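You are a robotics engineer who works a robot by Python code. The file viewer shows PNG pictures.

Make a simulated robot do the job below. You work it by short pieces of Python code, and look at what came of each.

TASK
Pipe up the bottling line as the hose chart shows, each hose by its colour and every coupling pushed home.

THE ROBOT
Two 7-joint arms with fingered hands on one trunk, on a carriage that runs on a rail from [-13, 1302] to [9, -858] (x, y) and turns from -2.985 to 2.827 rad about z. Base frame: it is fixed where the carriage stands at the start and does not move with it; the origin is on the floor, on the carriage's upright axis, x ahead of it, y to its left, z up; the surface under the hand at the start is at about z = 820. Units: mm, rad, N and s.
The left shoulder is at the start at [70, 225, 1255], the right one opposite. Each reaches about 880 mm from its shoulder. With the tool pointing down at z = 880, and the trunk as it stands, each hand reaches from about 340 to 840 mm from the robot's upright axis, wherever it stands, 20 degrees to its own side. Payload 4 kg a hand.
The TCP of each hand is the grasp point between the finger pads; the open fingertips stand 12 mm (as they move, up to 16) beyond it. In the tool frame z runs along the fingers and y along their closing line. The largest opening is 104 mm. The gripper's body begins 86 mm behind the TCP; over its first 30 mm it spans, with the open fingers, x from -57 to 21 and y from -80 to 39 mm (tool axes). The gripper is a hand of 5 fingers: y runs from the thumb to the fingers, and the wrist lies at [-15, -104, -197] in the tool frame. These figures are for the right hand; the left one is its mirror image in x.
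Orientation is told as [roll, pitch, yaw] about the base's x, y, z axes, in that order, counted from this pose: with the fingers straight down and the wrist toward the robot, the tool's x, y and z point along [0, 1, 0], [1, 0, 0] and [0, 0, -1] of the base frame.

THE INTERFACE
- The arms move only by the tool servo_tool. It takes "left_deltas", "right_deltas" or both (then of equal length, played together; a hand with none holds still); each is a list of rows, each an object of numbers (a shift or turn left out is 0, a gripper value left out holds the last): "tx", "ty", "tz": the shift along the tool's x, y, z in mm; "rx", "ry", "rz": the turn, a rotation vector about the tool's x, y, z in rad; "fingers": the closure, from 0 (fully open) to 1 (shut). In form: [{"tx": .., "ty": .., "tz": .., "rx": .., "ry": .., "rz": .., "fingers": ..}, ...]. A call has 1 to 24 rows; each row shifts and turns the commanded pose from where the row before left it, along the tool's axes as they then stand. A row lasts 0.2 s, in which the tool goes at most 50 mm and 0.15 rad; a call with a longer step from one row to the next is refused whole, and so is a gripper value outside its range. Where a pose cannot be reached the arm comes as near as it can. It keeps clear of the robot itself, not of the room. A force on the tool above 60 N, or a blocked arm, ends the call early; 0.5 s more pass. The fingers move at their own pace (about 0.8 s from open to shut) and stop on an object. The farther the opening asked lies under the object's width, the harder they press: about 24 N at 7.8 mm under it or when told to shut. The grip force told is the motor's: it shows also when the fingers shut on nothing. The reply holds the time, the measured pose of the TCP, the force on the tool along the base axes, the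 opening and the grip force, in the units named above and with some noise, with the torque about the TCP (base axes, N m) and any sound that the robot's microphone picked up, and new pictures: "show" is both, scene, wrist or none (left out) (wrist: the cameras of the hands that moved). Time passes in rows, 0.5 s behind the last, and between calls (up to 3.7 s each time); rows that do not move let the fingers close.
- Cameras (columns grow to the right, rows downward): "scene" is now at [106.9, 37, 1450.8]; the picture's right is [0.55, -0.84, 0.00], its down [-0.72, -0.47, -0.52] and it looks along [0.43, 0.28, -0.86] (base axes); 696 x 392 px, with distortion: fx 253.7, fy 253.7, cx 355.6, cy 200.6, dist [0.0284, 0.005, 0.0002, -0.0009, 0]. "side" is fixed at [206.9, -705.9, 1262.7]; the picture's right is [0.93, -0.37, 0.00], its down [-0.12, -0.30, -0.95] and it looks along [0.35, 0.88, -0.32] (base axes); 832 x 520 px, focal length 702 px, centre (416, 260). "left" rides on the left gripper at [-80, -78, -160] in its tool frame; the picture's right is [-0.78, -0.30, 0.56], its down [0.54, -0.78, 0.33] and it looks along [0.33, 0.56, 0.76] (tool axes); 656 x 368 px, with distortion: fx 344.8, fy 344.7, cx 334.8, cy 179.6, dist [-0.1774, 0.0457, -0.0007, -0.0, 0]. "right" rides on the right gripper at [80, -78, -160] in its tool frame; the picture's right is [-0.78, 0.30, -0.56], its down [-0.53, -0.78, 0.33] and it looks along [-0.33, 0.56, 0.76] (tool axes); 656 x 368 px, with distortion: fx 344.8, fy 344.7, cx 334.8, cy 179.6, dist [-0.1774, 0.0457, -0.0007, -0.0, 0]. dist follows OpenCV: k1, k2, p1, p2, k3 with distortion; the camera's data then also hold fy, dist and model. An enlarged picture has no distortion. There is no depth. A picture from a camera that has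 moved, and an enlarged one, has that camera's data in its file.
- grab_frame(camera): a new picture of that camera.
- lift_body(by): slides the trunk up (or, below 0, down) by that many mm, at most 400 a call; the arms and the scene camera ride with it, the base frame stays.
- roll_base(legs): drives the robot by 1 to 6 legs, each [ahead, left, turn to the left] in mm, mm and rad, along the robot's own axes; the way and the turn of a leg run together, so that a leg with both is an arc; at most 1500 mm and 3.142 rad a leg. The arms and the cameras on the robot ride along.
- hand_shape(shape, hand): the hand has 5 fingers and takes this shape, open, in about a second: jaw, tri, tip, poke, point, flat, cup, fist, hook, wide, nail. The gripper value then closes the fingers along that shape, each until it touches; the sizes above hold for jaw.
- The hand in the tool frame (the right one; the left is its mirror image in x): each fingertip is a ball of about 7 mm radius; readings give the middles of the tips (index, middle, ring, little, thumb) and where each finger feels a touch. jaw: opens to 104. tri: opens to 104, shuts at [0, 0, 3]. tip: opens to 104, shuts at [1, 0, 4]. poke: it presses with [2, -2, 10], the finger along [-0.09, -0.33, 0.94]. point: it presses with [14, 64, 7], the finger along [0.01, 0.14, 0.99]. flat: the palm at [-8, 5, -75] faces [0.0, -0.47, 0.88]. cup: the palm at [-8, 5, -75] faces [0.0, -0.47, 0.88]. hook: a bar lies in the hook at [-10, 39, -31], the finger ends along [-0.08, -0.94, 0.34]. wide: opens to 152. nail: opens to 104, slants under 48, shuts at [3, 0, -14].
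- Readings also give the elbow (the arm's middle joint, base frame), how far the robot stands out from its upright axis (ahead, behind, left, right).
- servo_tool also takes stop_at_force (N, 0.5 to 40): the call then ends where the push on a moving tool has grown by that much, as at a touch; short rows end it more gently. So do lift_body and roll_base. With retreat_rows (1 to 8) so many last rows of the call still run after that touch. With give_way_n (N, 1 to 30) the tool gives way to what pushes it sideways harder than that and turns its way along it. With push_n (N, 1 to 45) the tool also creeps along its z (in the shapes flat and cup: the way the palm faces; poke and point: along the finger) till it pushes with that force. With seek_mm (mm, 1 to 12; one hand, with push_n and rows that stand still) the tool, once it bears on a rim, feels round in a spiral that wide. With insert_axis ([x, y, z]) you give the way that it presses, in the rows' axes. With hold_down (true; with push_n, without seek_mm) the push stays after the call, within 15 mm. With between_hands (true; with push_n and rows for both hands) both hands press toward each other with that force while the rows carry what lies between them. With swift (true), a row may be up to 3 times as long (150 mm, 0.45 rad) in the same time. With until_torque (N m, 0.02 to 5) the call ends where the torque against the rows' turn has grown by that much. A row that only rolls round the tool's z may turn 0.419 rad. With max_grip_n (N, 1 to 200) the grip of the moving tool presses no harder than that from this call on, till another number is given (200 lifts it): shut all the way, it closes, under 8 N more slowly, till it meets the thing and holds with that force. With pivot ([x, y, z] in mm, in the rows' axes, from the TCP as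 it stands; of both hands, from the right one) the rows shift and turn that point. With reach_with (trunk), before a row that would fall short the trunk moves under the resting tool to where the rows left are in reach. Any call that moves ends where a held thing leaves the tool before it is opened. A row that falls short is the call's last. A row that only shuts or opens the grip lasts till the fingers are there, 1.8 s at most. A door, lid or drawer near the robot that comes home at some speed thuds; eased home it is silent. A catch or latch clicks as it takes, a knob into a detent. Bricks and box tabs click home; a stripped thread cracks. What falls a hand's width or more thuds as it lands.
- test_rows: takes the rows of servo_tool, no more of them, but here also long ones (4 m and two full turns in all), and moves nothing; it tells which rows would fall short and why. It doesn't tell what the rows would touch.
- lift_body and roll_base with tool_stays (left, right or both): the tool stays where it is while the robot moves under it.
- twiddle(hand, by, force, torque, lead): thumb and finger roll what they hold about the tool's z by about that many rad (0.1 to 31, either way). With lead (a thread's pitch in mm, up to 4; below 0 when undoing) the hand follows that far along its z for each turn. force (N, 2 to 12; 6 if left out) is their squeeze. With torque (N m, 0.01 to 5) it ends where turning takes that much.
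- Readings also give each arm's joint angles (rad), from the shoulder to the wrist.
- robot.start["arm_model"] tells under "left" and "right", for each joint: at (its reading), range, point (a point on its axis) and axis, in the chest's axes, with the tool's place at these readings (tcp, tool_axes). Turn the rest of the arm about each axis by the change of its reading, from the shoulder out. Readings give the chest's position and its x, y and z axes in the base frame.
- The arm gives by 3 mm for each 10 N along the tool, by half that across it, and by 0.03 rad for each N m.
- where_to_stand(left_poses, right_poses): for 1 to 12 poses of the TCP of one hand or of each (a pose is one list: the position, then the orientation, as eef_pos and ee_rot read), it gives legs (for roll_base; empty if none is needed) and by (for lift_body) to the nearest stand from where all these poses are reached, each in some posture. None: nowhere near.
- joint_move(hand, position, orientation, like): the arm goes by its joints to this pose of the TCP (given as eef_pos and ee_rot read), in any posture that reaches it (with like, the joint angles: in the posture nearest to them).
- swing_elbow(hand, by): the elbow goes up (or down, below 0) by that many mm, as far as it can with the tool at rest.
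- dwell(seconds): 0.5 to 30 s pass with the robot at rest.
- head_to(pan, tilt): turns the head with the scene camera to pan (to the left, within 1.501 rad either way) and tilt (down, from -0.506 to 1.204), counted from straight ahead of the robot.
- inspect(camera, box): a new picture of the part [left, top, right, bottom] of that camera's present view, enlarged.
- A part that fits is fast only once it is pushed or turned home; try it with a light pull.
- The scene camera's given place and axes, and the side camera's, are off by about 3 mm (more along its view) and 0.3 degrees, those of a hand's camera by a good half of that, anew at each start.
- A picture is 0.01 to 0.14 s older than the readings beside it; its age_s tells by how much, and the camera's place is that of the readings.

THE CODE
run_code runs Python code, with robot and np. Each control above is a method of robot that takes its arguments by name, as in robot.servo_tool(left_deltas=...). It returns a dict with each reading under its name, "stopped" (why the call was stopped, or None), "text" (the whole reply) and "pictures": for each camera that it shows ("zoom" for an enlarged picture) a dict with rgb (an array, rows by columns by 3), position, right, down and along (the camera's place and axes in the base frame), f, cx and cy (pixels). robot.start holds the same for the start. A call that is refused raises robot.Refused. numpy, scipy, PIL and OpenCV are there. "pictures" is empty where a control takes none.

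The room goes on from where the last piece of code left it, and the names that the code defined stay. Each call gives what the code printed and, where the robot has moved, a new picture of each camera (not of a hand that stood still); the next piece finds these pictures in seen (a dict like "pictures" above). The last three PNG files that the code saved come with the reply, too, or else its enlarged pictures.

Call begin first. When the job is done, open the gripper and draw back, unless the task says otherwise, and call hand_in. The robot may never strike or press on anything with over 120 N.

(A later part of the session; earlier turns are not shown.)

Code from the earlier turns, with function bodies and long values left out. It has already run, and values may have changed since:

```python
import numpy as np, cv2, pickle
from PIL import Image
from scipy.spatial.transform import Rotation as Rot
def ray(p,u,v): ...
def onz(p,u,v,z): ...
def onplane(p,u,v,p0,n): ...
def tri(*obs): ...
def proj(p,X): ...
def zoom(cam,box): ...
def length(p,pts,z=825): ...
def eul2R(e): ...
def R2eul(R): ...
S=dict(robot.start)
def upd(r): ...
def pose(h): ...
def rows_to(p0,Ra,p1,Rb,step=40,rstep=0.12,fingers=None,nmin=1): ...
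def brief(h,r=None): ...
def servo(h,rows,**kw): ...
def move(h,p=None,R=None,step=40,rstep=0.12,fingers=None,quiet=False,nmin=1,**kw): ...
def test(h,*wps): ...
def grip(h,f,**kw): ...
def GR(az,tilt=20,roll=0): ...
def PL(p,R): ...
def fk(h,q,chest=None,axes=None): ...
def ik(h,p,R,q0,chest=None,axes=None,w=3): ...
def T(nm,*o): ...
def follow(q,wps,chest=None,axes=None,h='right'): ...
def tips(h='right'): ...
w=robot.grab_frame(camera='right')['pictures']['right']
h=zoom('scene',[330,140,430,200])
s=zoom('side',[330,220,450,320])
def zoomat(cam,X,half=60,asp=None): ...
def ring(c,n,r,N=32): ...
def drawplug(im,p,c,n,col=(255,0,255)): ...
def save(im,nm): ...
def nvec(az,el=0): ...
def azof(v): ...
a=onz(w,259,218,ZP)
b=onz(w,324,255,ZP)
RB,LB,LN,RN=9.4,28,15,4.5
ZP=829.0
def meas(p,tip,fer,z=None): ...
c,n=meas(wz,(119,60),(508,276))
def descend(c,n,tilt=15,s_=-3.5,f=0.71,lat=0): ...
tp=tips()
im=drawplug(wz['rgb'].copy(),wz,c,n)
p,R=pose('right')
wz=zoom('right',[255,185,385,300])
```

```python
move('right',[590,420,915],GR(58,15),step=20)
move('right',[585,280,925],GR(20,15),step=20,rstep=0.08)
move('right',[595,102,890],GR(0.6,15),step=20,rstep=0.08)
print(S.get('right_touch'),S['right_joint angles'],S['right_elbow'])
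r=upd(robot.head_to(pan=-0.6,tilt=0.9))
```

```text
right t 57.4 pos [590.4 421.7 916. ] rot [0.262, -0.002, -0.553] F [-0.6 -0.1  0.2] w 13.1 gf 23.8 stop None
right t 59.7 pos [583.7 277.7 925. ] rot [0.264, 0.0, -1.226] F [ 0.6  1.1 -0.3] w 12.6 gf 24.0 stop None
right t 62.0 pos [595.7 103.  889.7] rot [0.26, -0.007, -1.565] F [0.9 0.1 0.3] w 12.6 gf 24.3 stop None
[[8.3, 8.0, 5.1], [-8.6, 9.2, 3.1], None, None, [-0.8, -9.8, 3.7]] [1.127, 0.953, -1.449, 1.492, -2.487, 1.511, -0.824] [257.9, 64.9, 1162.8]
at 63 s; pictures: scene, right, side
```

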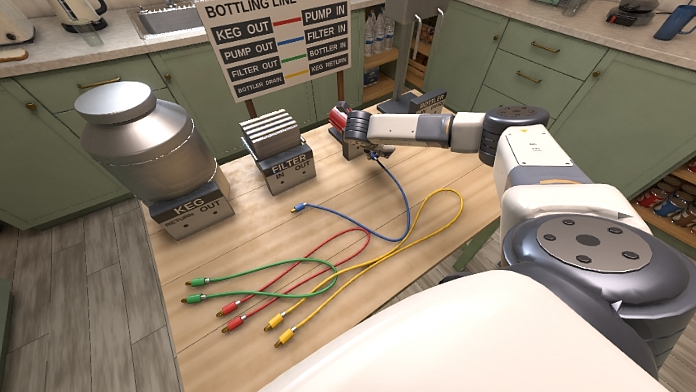

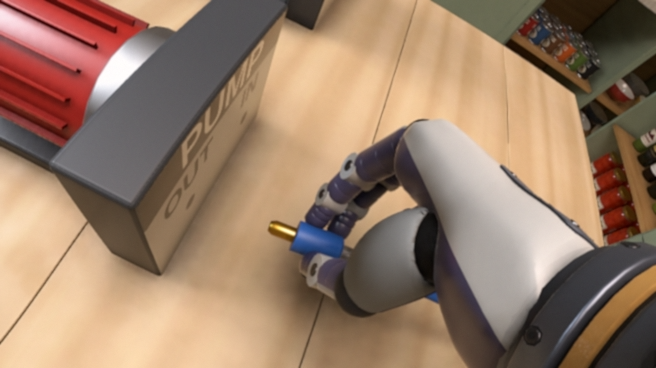

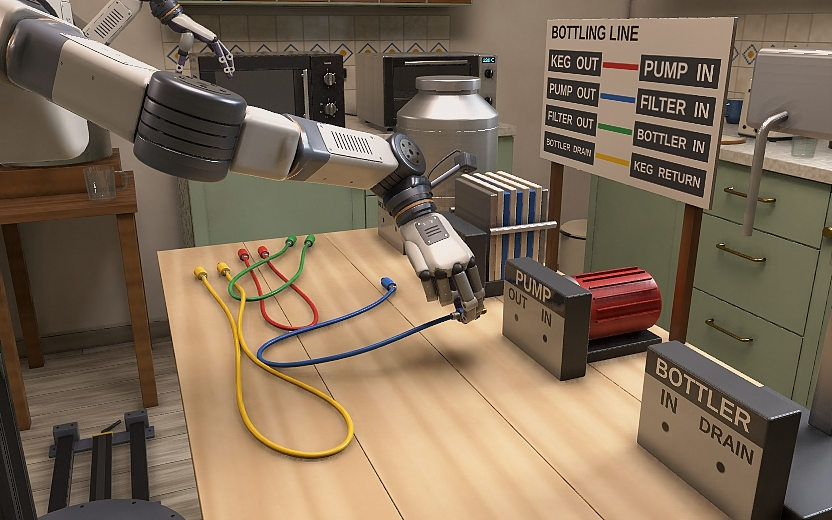

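```python
s1=zoom('side',[430,260,570,350])
w1=zoom('right',[160,150,360,280])
h1=zoomat('scene',[650,102,870],58)
```

```text
at 63 s; pictures: 089_zoom.png, 090_zoom.png, 092_zoom.png
```

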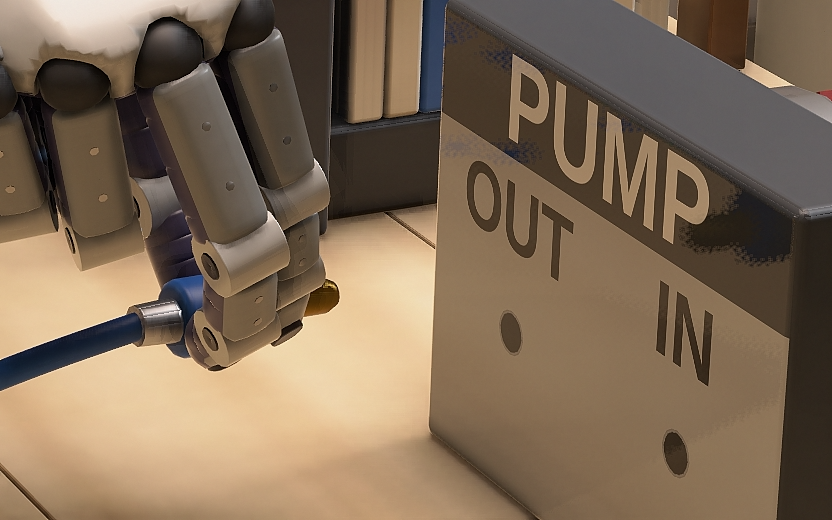

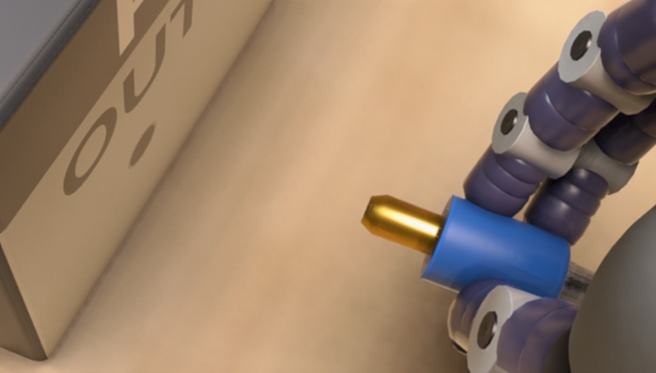

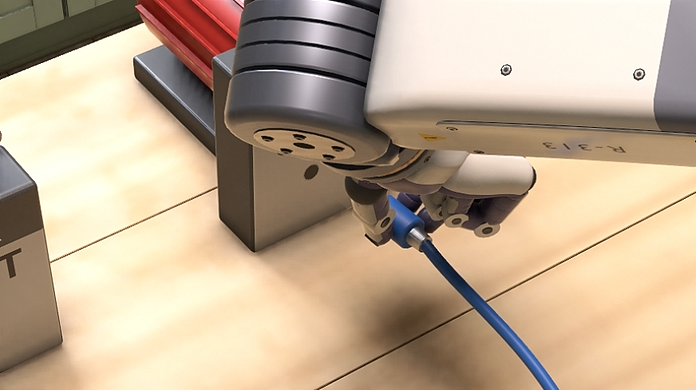

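```python
po=T('pump out',(s1,510.5,331.5),(w1,142,146))
T('pump out h',(s1,510.5,331.5),(h1,311,172))
T('pump out hw',(w1,142,146),(h1,311,172))
T('corner',(s1,430,431),(w1,45,361),(h1,254,252))
print(onz(w1,45,361,819.5),onz(w1,272,0,819.5),onz(s1,430,431,819.5),onz(s1,538,519,819.5))
tip=T('tip',(s1,336,294),(w1,367,213))
fer=T('fer',(s1,136,326),(h1,425,243))
p,R=pose('right');print(R.T@(tip-p))
def plane_of(pic,a,b):
    o,d1=ray(pic,*a);_,d2=ray(pic,*b);m=np.cross(d1,d2);return m/np.linalg.norm(m)
def axis_from(*ls):
    M=np.array([plane_of(*l) for l in ls]);v=np.linalg.svd(M)[2][-1]
    v=v if v[0]>0 else -v
    print('az %.1f el %.1f'%(azof(v),np.degrees(np.arcsin(v[2]))));return v
n=axis_from((s1,(336,294),(136,326)),(w1,(367,213),(557,272)))
c=tip-n*(LN+LB/2)
save(drawplug(w1['rgb'].copy(),w1,c,n),'a.png');save(drawplug(s1['rgb'].copy(),s1,c,n),'b.png')
```

```text
pump out [679.29 104.68 864.68] [1.68 1.68]
pump out h [682.75 106.02 865.14] [1.2 1.2]
pump out hw [675.89 110.07 873.74] [1.12 1.12]
corner [681.82 145.65 821.72] [1.32 2.87 3.2 ]
[679.39 144.8  819.5 ] [680.56  29.77 819.5 ] [683.34 147.15 819.5 ] [683.47  90.83 819.5 ]
tip [630.05 104.68 882.6 ] [1.85 1.85]
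fer [579.02 101.99 884.78] [1.69 1.69]
[31.12 -1.19 15.83]
az 6.6 el -3.0
at 63 s; pictures: a.png, b.png
```

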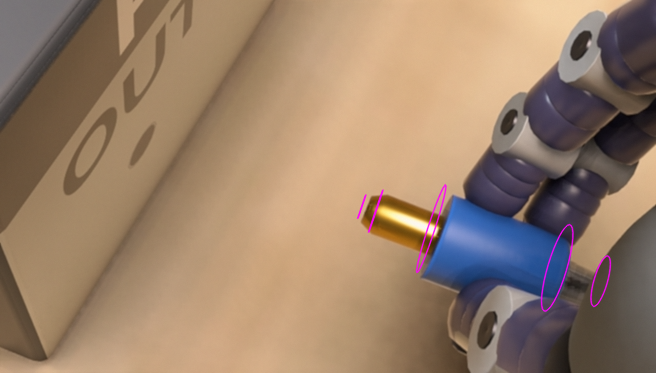

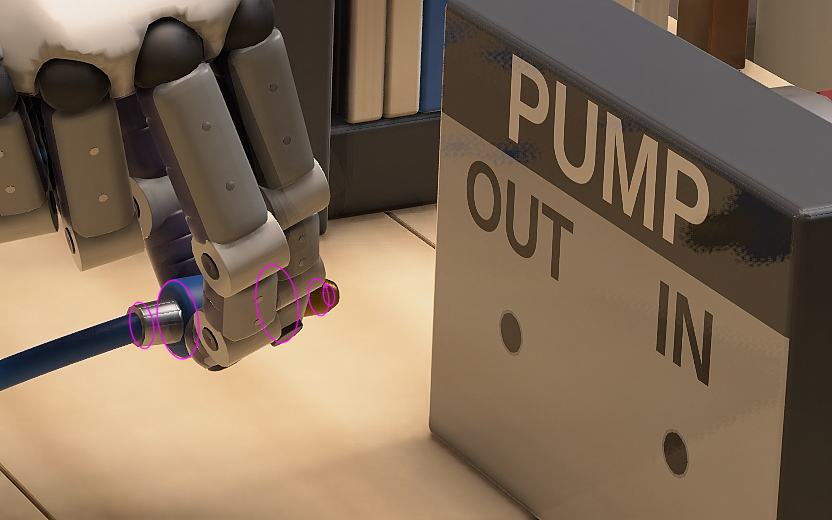

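```python
n=axis_from((s1,(336,294),(136,326)),(w1,(367,213),(577,283)))
NT=nvec(0.6,0)
def align(tip,n,target,nt=NT,**kw):
    p,R=pose('right')
    ax=np.cross(n,nt);Q=Rot.from_rotvec(ax/max(np.linalg.norm(ax),1e-9)*np.arcsin(np.linalg.norm(ax))).as_matrix()
    return move('right',np.array(target)-Q@(tip-p),Q@R,**kw)
align(tip,n,po-20*NT,step=10)
s2=zoom('side',[440,280,560,355])
w2=zoom('right',[220,170,360,270])
```

```text
az 5.6 el -2.5
right t 64.5 pos [625.3 106.8 870. ] rot [0.307, -0.005, -1.652] F [-0.1  0.8 -0.5] w 12.7 gf 23.7 stop None
at 65 s; pictures: scene, right, side, 094_zoom.png, 095_zoom.png
```

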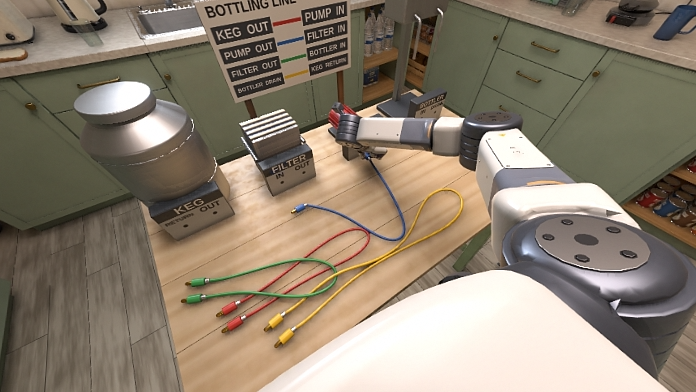

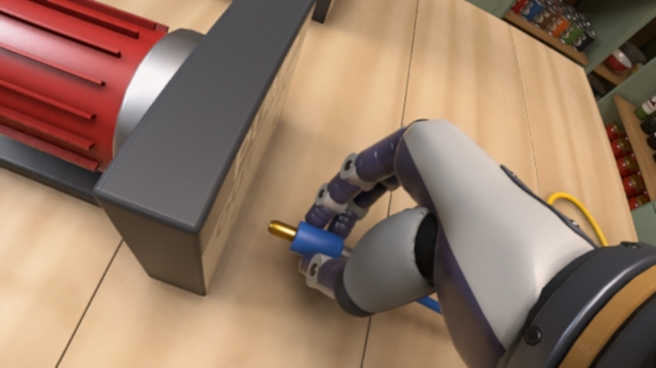

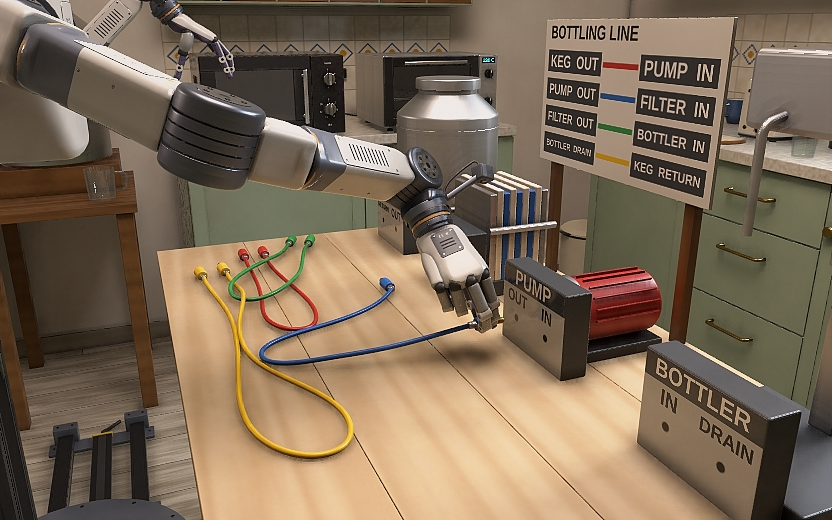

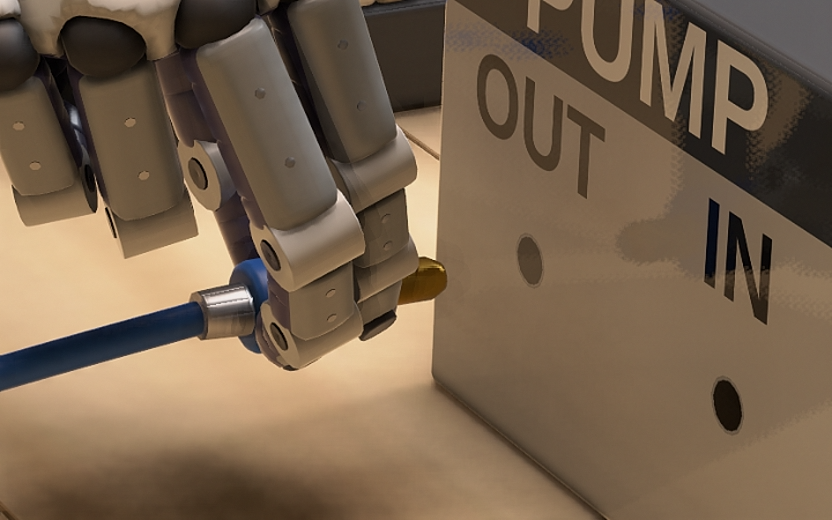

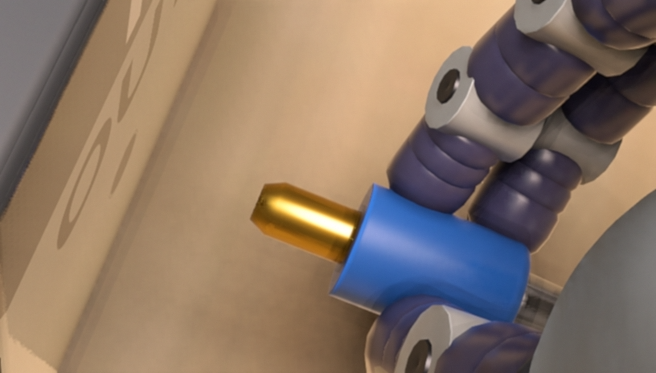

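```python
po=T('pump out',(s2,530,259.5),(w2,123,164))
tip=T('tip',(s2,442,276),(w2,257,202))
n=axis_from((s2,(442,276),(197,316)),(w2,(257,202),(540,306)))
print('gap',po-tip)
align(tip,n,po-4*NT,step=6)
s3=zoom('side',[440,280,560,355])
w3=zoom('right',[220,170,360,270])
```

```text
pump out [680.18 104.21 865.03] [0.72 0.72]
tip [659.23 103.14 865.18] [0.58 0.58]
az -1.1 el 0.5
gap [20.95  1.08 -0.15]
right t 65.6 pos [641.3 107.  870.1] rot [0.301, -0.003, -1.613] F [ 0.3 -0.4 -0.6] w 12.5 gf 24.5 stop None
at 66 s; pictures: scene, right, side, 098_zoom.png, 099_zoom.png
```

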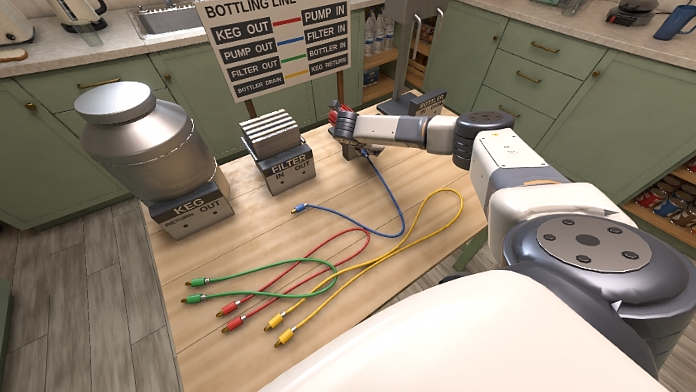

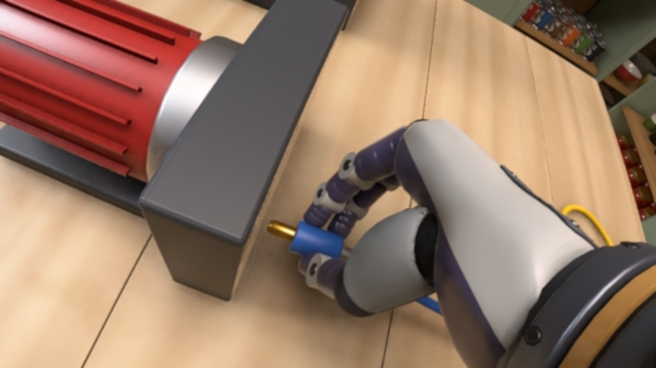

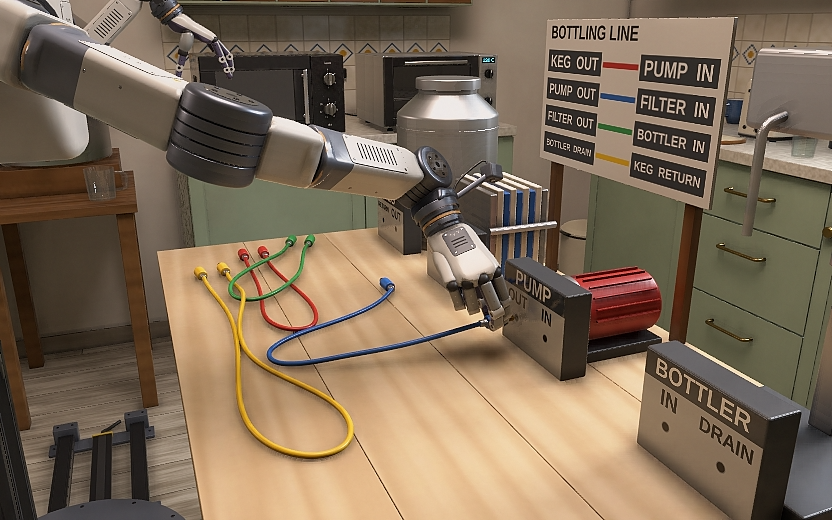

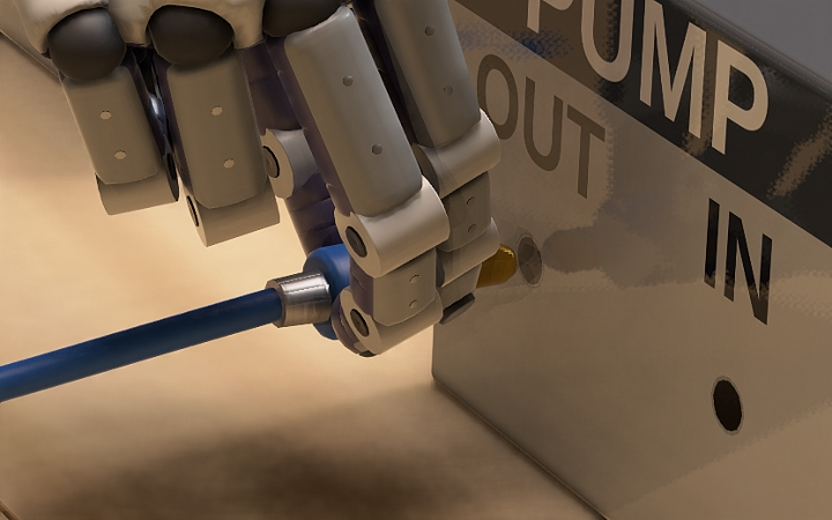

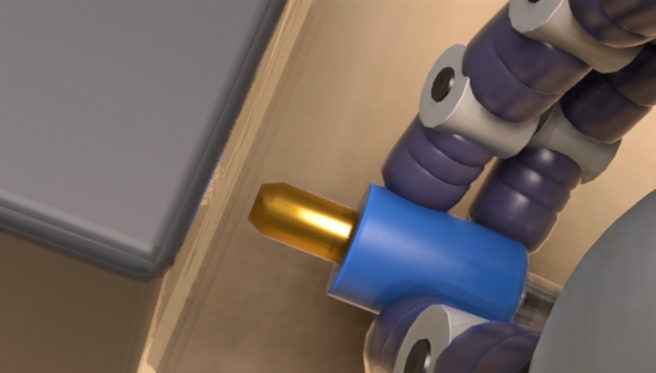

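```python
def adv(d,f=5,step=1.5,**kw):
    p,R=pose('right');t=R.T@NT*d;N=int(np.ceil(abs(d)/step))
    r=servo('right',[dict(tx=t[0]/N,ty=t[1]/N,tz=t[2]/N)]*N,stop_at_force=f,**kw);brief('right')
    print([l for l in r['text'].split('\n') if 'sound' in l or 'click' in l or 'moment' in l and 'right' in l],S.get('right_touch'));return r
r=adv(13)
s3=zoom('side',[440,280,560,355])
w3=zoom('right',[220,170,360,270])
```

```text
right t 67.6 pos [651.8 104.6 869.4] rot [0.296, -0.002, -1.616] F [-4.7 -0.5 -0.2] w 12.5 gf 24.5 stop None
['right_moment: [0.01, 0.0, -0.01]'] [[9.1, 8.0, 4.7], [-7.6, 8.7, 3.0], None, None, [0.1, -9.0, 3.9]]
at 68 s; pictures: scene, right, side, 102_zoom.png, 103_zoom.png
```

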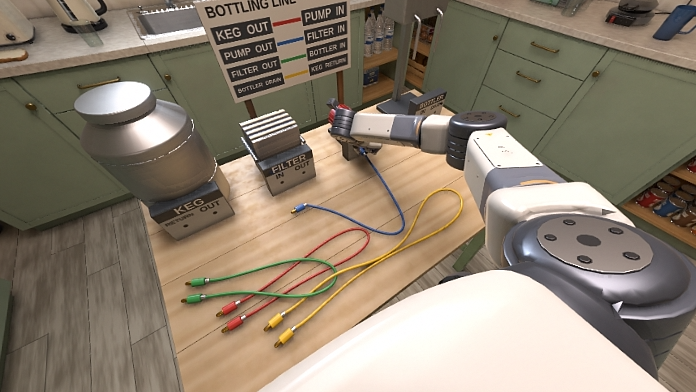

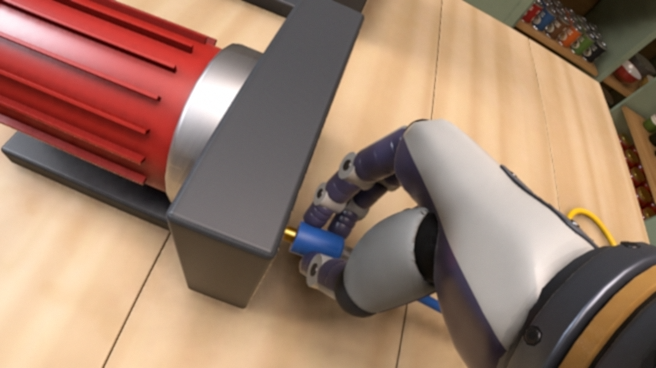

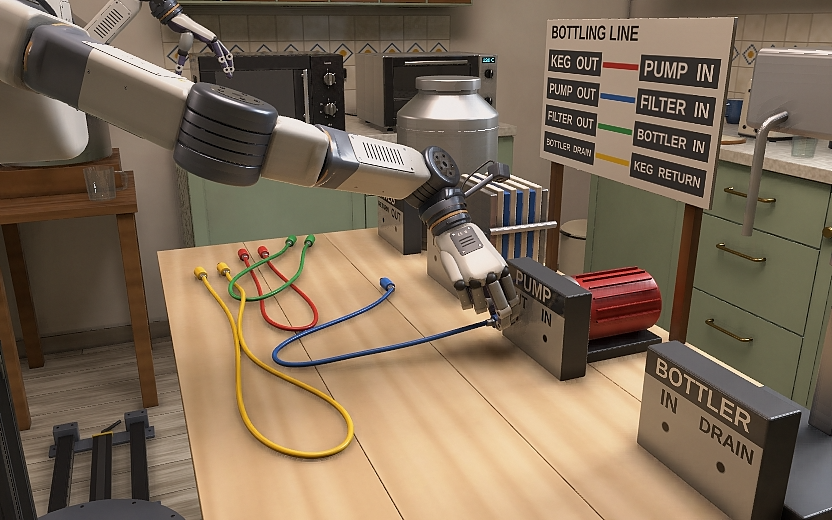

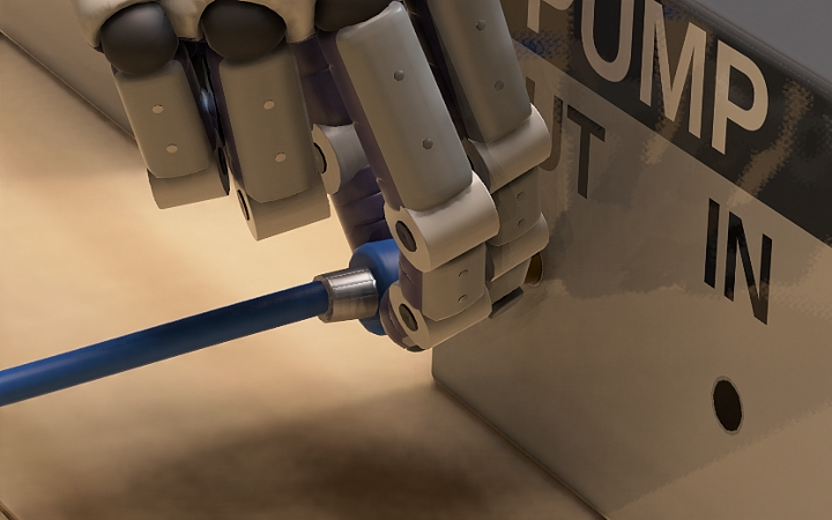

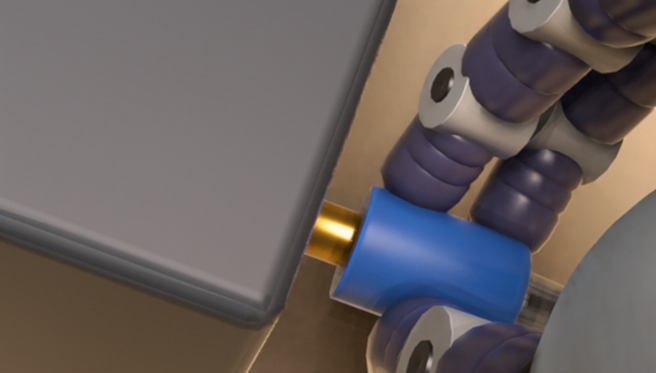

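```python
for i in range(5):
    r=adv(3,f=15,step=1)
    if r['stopped'] or S['right_contact_force'][0]<-16: break
print(r['text'])
s3=zoom('side',[440,280,560,355])
w3=zoom('right',[220,170,360,270])
```

```text
right t 68.6 pos [655.  107.  869.9] rot [0.296, -0.002, -1.616] F [-4.2  0.   0.6] w 12.5 gf 24.1 stop None
['right_moment: [0.03, -0.02, 0.01]'] [[9.5, 7.9, 4.9], [-8.9, 8.9, 2.9], None, None, [0.1, -9.9, 4.0]]
right t 69.5 pos [657.1 106.6 870.2] rot [0.295, -0.003, -1.616] F [-8.1  0.9  0. ] w 12.3 gf 24.3 stop None
['right_moment: [0.0, 0.0, -0.01]'] [[8.8, 6.4, 5.5], [-8.5, 8.8, 2.6], None, None, [-0.8, -10.2, 4.7]]
right t 70.3 pos [657.3 106.1 871.4] rot [0.292, -0.004, -1.617] F [-10.3   0.3   0.6] w 12.3 gf 23.4 stop None
['right_moment: [0.0, 0.06, 0.02]'] [[9.2, 6.8, 5.0], [-10.7, 8.8, 4.0], None, None, [-1.3, -10.3, 4.2]]
right t 71.4 pos [662.2 105.1 871.1] rot [0.292, -0.004, -1.617] F [-10.3   0.1   2.6] w 12.2 gf 24.3 stop None
['right_moment: [-0.03, 0.0, -0.02]'] [[9.4, 6.4, 5.7], [-10.2, 8.8, 3.2], None, None, [-0.7, -10.2, 3.2]]
right t 72.3 pos [663.  105.7 870.8] rot [0.29, -0.005, -1.617] F [-13.6   1.5   0.9] w 12.2 gf 24.0 stop None
['right_moment: [0.03, 0.05, 0.01]'] [[8.6, 8.1, 5.9], [-9.0, 9.2, 2.9], None, None, [-0.2, -9.6, 3.8]]
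time_s: 72.3
left_eef_pos: [360.0, 1061.6, 1148.7]
left_ee_rot: [0.001, -0.004, -0.003]
left_contact_force: [-1.1, 0.3, -0.1]
left_moment: [-0.02, -0.04, -0.01]
left_gripper_width: 103.5
left_gripper_force: 0.1
left_shape: jaw
left_fingertips: [[-5.8, 58.5, 3.5], [10.7, 59.1, 4.5], [27.8, 59.5, -0.3], [43.5, 56.8, -19.0], [-0.4, -59.4, 1.6]]
left_joint angles: [-0.387, 1.131, 1.086, 2.08, 1.384, -1.686, 0.113]
left_elbow: [24.1, 1095.2, 1131.4]
right_eef_pos: [663.0, 105.7, 870.8]
right_ee_rot: [0.29, -0.005, -1.617]
right_contact_force: [-13.6, 1.5, 0.9]
right_moment: [0.03, 0.05, 0.01]
right_gripper_width: 12.2
right_gripper_force: 24.0
right_shape: tri
right_fingertips: [[8.7, 11.1, 4.4], [-9.0, 13.2, 3.6], [-24.8, -4.2, -65.8], [-37.1, -4.9, -70.4], [-0.4, -15.1, 2.0]]
right_touch: [[8.6, 8.1, 5.9], [-9.0, 9.2, 2.9], -, -, [-0.2, -9.6, 3.8]]
right_joint angles: [1.152, 0.731, -1.443, 1.11, -2.496, 1.408, -0.876]
right_elbow: [306.9, 115.1, 1143.7]
right joints allow a turn about the tool's z of: [0.873, -2.967]
trunk travel left (down, up): [-747.0, 193.0]
robot x, y, heading: [-6.3, 556.8, 0.002]
stands out: [688.0, 228.0, 969.0, 1633.0]
chest position: [-7.7, 554.2, 1251.8]
chest axes: [[1.0, -0.0008, 0.0022], [0.0008, 1.0, -0.0002], [-0.0022, 0.0002, 1.0]]
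head pan, tilt: [-0.6, 0.902]
at 72 s; pictures: scene, right, side, 110_zoom.png, 111_zoom.png
```

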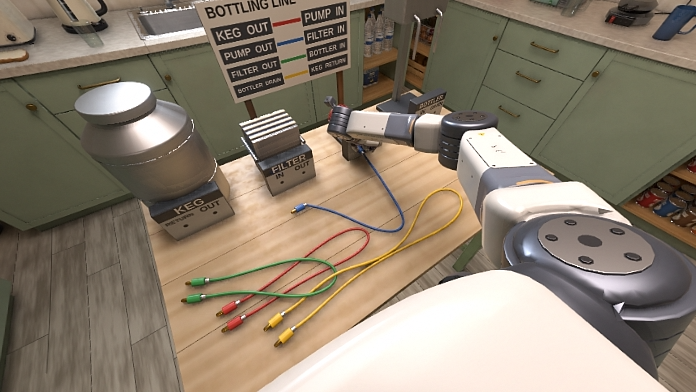

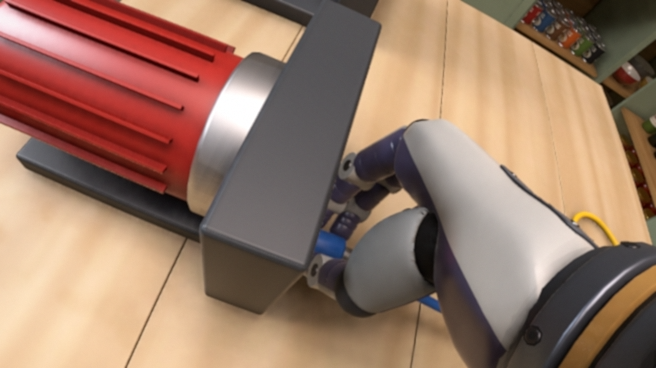

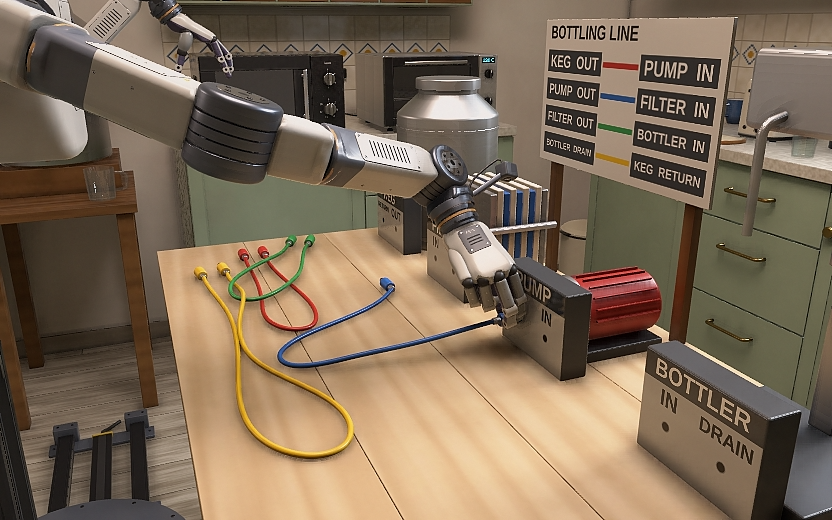

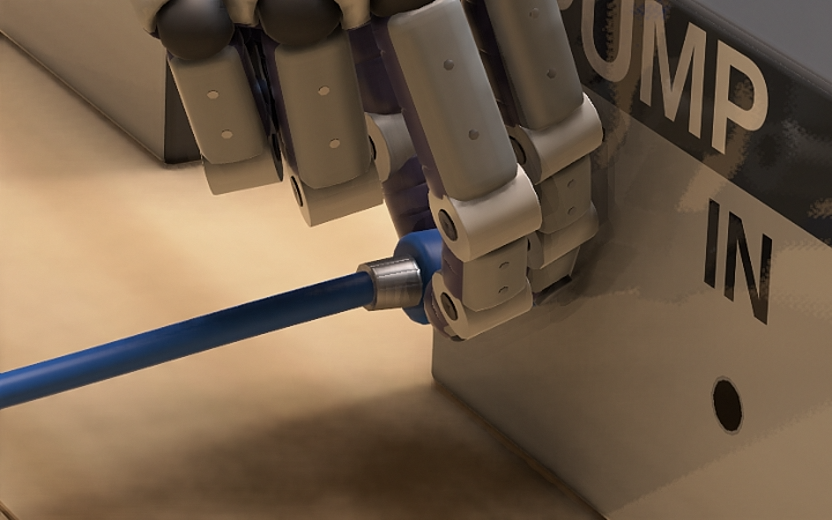

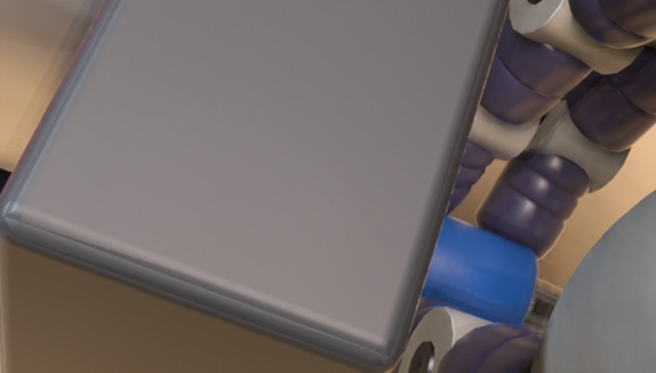

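```python
print(r.keys())
for i in range(3):
    r=adv(2,f=12,step=0.7)
    print([k for k in r if k not in robot.start])
    if r['stopped'] or S['right_contact_force'][0]<-21: break
s3=zoom('side',[440,280,560,355])
```

```text
dict_keys(['stopped', 'text', 'time_s', 'left_eef_pos', 'left_ee_rot', 'left_contact_force', 'left_moment', 'left_gripper_width', 'left_gripper_force', 'left_shape', 'left_fingertips', 'left_joint angles', 'left_elbow', 'right_eef_pos', 'right_ee_rot', 'right_contact_force', 'right_moment', 'right_gripper_width', 'right_gripper_force', 'right_shape', 'right_fingertips', 'right_touch', 'right_joint angles', 'right_elbow', "right joints allow a turn about the tool's z of", 'trunk travel left (down, up)', 'robot x, y, heading', 'stands out', 'chest position', 'chest axes', 'head pan, tilt', 'pictures'])
right t 73.0 pos [663.2 105.6 870.9] rot [0.288, -0.005, -1.619] F [-16.7   1.2  -0.2] w 12.2 gf 24.0 stop None
['right_moment: [0.02, 0.06, -0.01]'] [[10.3, 8.8, 6.8], [-10.6, 9.3, 2.8], None, None, [-1.8, -10.1, 3.7]]
['right_touch', "right joints allow a turn about the tool's z of"]
right t 73.9 pos [666.3 107.5 871.1] rot [0.29, -0.004, -1.622] F [-19.4   1.6   3. ] w 12.0 gf 24.3 stop None
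['right_moment: [0.02, 0.08, -0.19]'] [[9.5, 9.5, 7.0], [-8.9, 9.2, 2.6], None, None, [-2.7, -10.6, 4.1]]
['right_touch', "right joints allow a turn about the tool's z of"]
right t 74.7 pos [666.7 107.3 871.3] rot [0.289, -0.004, -1.624] F [-22.1   3.1   2.1] w 11.9 gf 24.0 stop None
['right_moment: [0.08, 0.08, -0.19]'] [[8.0, 8.4, 6.8], [-9.2, 9.4, 2.4], None, None, [-3.3, -10.1, 4.0]]
['right_touch', "right joints allow a turn about the tool's z of"]
at 75 s; pictures: scene, side, 116_zoom.png
```

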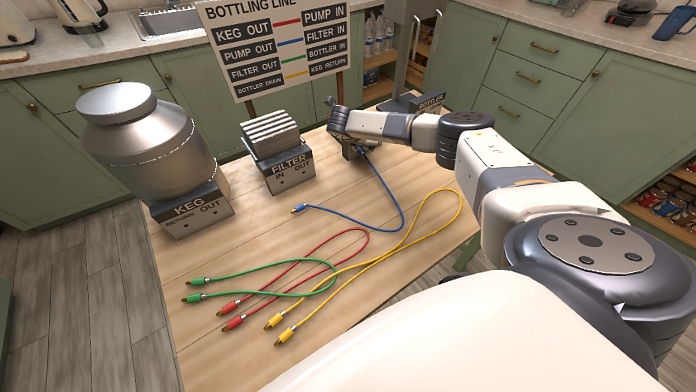

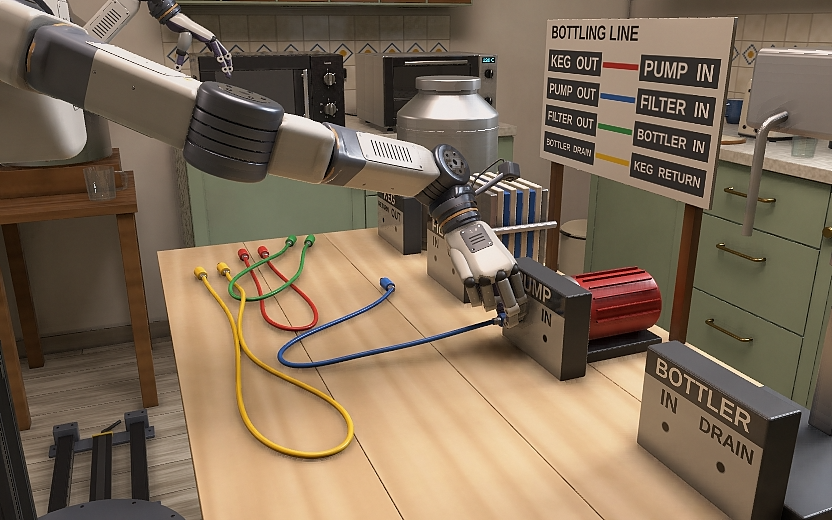

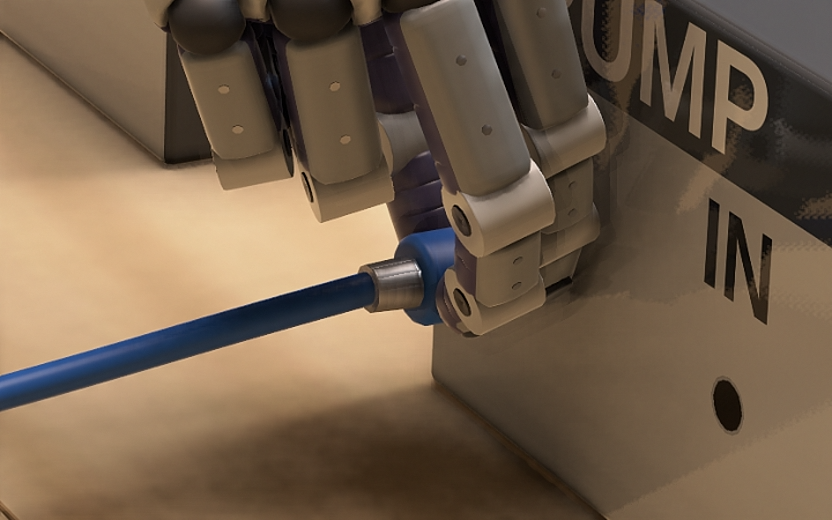

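```python
def shift(v,step=2,**kw):
    p,R=pose('right');t=R.T@np.array(v,float);N=int(np.ceil(np.linalg.norm(v)/step))
    r=servo('right',[dict(tx=t[0]/N,ty=t[1]/N,tz=t[2]/N)]*N,**kw);brief('right');return r
shift(-6*NT)
shift(-2*NT)
grip('right',0.68)
shift([-12,0,0],step=4)
shift([-25,0,45],step=10)
s3=zoom('side',[440,280,560,355])
w3=zoomat('right',po,60)
h3=zoomat('scene',po,58)
```

```text
right t 75.6 pos [666.  107.4 871.2] rot [0.294, -0.002, -1.622] F [-10.7   0.2   2.3] w 12.2 gf 24.1 stop None
right t 76.1 pos [665.8 107.6 871.2] rot [0.296, -0.002, -1.622] F [-8.6 -0.7  1.1] w 12.1 gf 23.9 stop None
right t 79.7 pos [655.6 107.6 870.4] rot [0.297, -0.004, -1.621] F [-0.7 -0.1 -0.1] w 35.1 gf 0.1 stop None
right t 81.4 pos [631.8 106.7 915.8] rot [0.297, -0.002, -1.621] F [ 0.2 -0.5  0.3] w 35.1 gf 0.1 stop None
at 81 s; pictures: scene, right, left, side, 123_zoom.png, 125_zoom.png, 127_zoom.png
```

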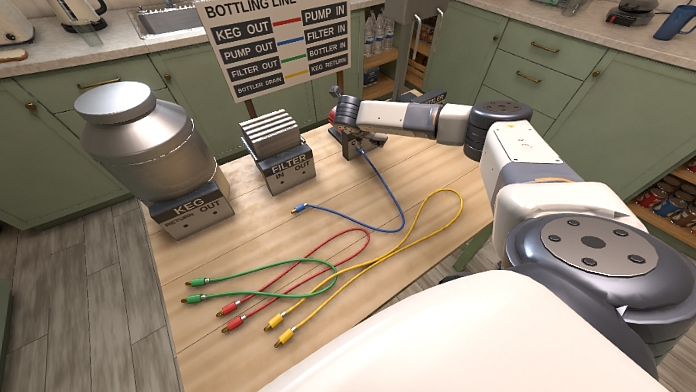

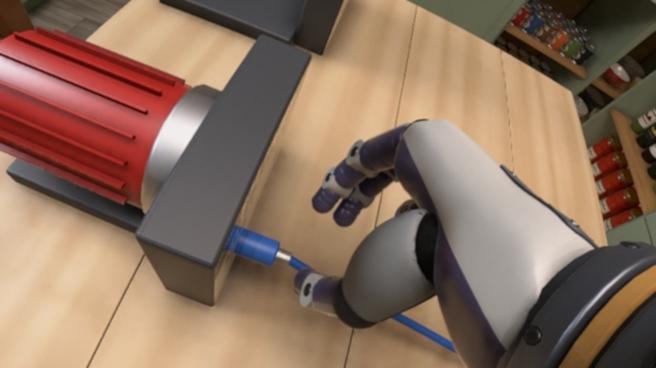

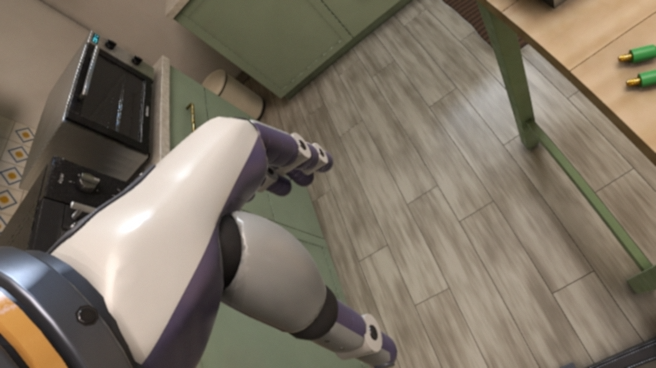

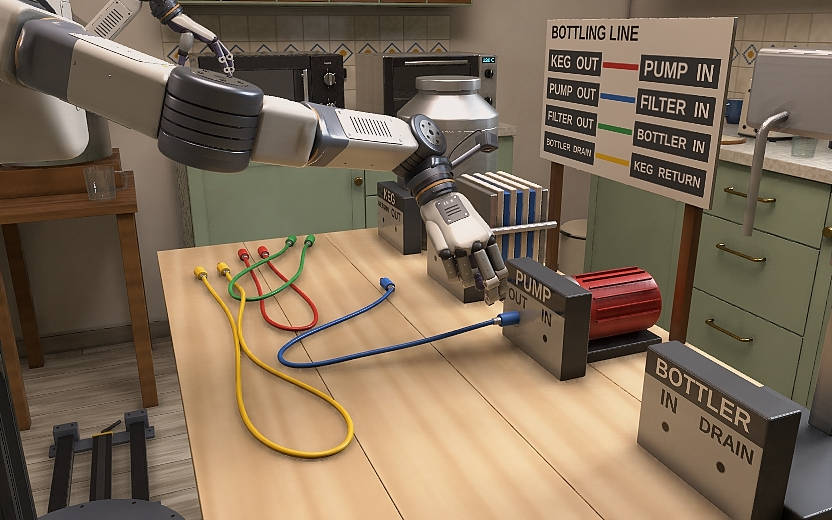

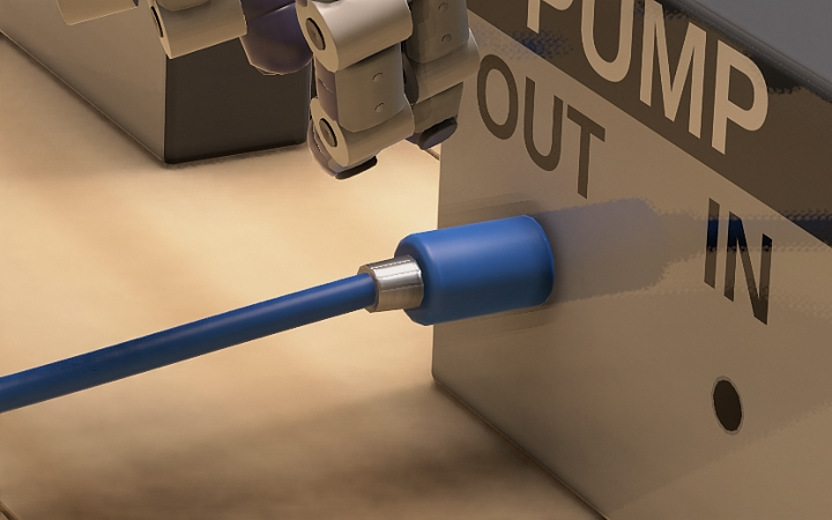

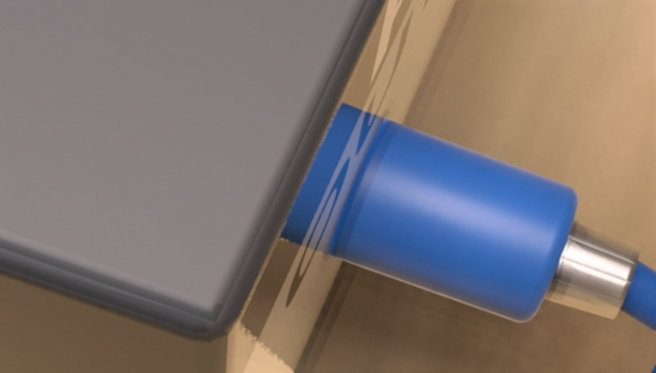

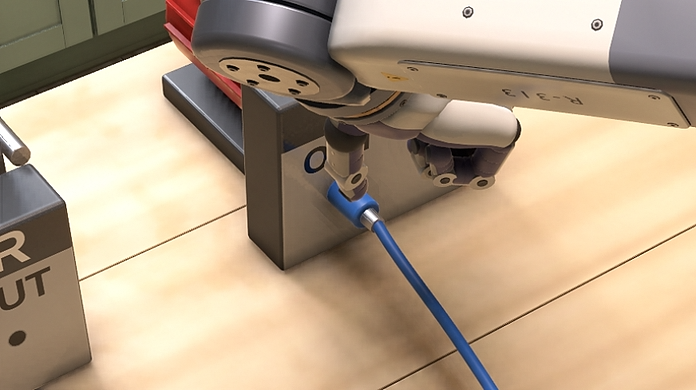

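```python
sc=seen['scene']
c,n=meas(sc,(291,211),(308,204.5))
move('right',[580,150,950],GR(0,15),step=30)
move('right',[c[0]-10,c[1]-5,950],GR(azof(n),15),step=35)
move('right',[c[0]-8*n[0],c[1]-8*n[1],880],GR(azof(n),15),step=25)
wz=zoomat('right',c,60)
```

```text
len 54.7 az 82.6 c [589.38 385.78 829.  ]
right t 82.6 pos [579.1 149.2 950.4] rot [0.259, 0.0, -1.567] F [ 0.1 -0.3 -0.3] w 35.1 gf 0.0 stop None
right t 85.4 pos [578.  381.5 949.4] rot [0.259, -0.002, -0.129] F [-0.1  0.  -1.4] w 35.1 gf 0.0 stop None
right t 87.1 pos [590.1 376.9 881.4] rot [0.261, -0.002, -0.13] F [-0.3  0.   1.2] w 35.1 gf 0.1 stop None
at 87 s; pictures: scene, right, side, 133_zoom.png
```

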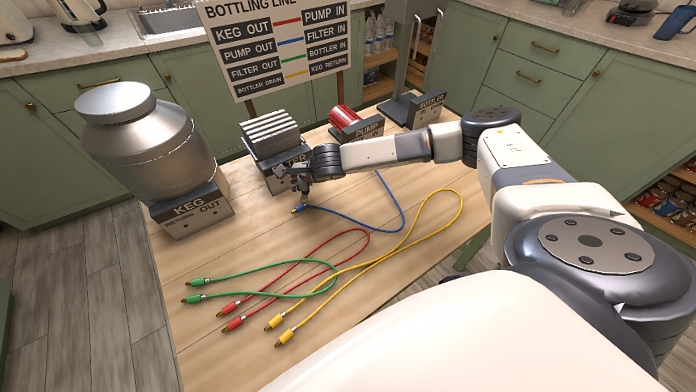

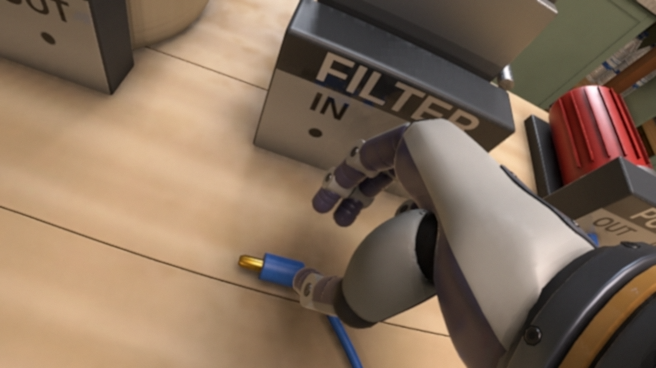

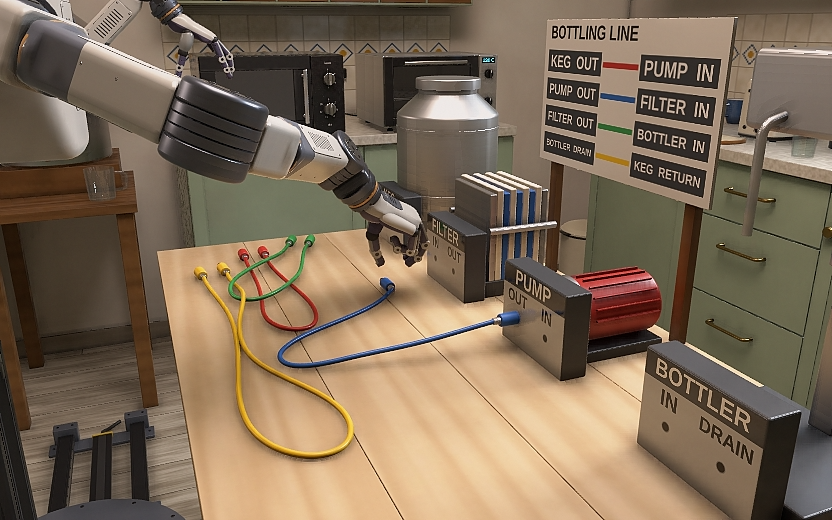

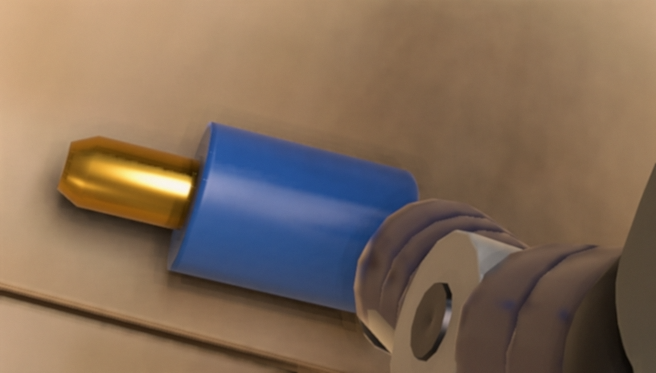

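```python
def meas2(p,f1,f2,e1,e2=None,z=None):
    # f1,f2: corners of the front face; e1,e2: points far back on the same two edges
    z=ZP if z is None else z
    fc=onz(p,(f1[0]+f2[0])/2,(f1[1]+f2[1])/2,z)
    ds=[onz(p,*f1,z)-onz(p,*e1,z)]
    m=[np.cross(plane_of(p,f1,e1),[0,0,1])]
    if e2 is not None: m.append(np.cross(plane_of(p,f2,e2),[0,0,1]))
    m=[v/np.linalg.norm(v)*np.sign(v@ds[0]) for v in m];n=np.mean(m,0);n/=np.linalg.norm(n)
    c=fc-n*LB/2;print('az',[round(azof(v),1) for v in m],'c',c);return c,n
c,n=meas2(wz,(212,124),(168,270),(410,171),(353,311))
def check(c,n):
    wz=zoom('right',[255,185,385,300])
    tp=tips();print('tips along',(tp[[0,1,4]]-c)@n,'z',tp[[0,1,4],2])
    im=drawplug(wz['rgb'].copy(),wz,c,n)
    for u,v in proj(wz,tp): cv2.circle(im,(int(u),int(v)),3,(0,255,0),-1)
    save(im,'a.png');return wz
descend(c,n)
wz=check(c,n)
save(zoomat('side',c+[0,0,10],55)['rgb'],'b.png')
```

```text
az [np.float64(93.1), np.float64(92.9)] c [582.82 388.89 829.  ]
right t 90.7 pos [583.5 383.3 835. ] rot [0.26, -0.009, 0.048] F [-0.2  0.5  2.5] w 29.6 gf 0.2 stop None
target [583.01 385.4 ] 834.0636651885277 [None, [-12.6, 20.1, 12.3], None, None, None]
tips along [  3.3  -13.04  -5.11] z [833.97 828.9  831.7 ]
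at 91 s; pictures: scene, right, side, a.png, b.png
```

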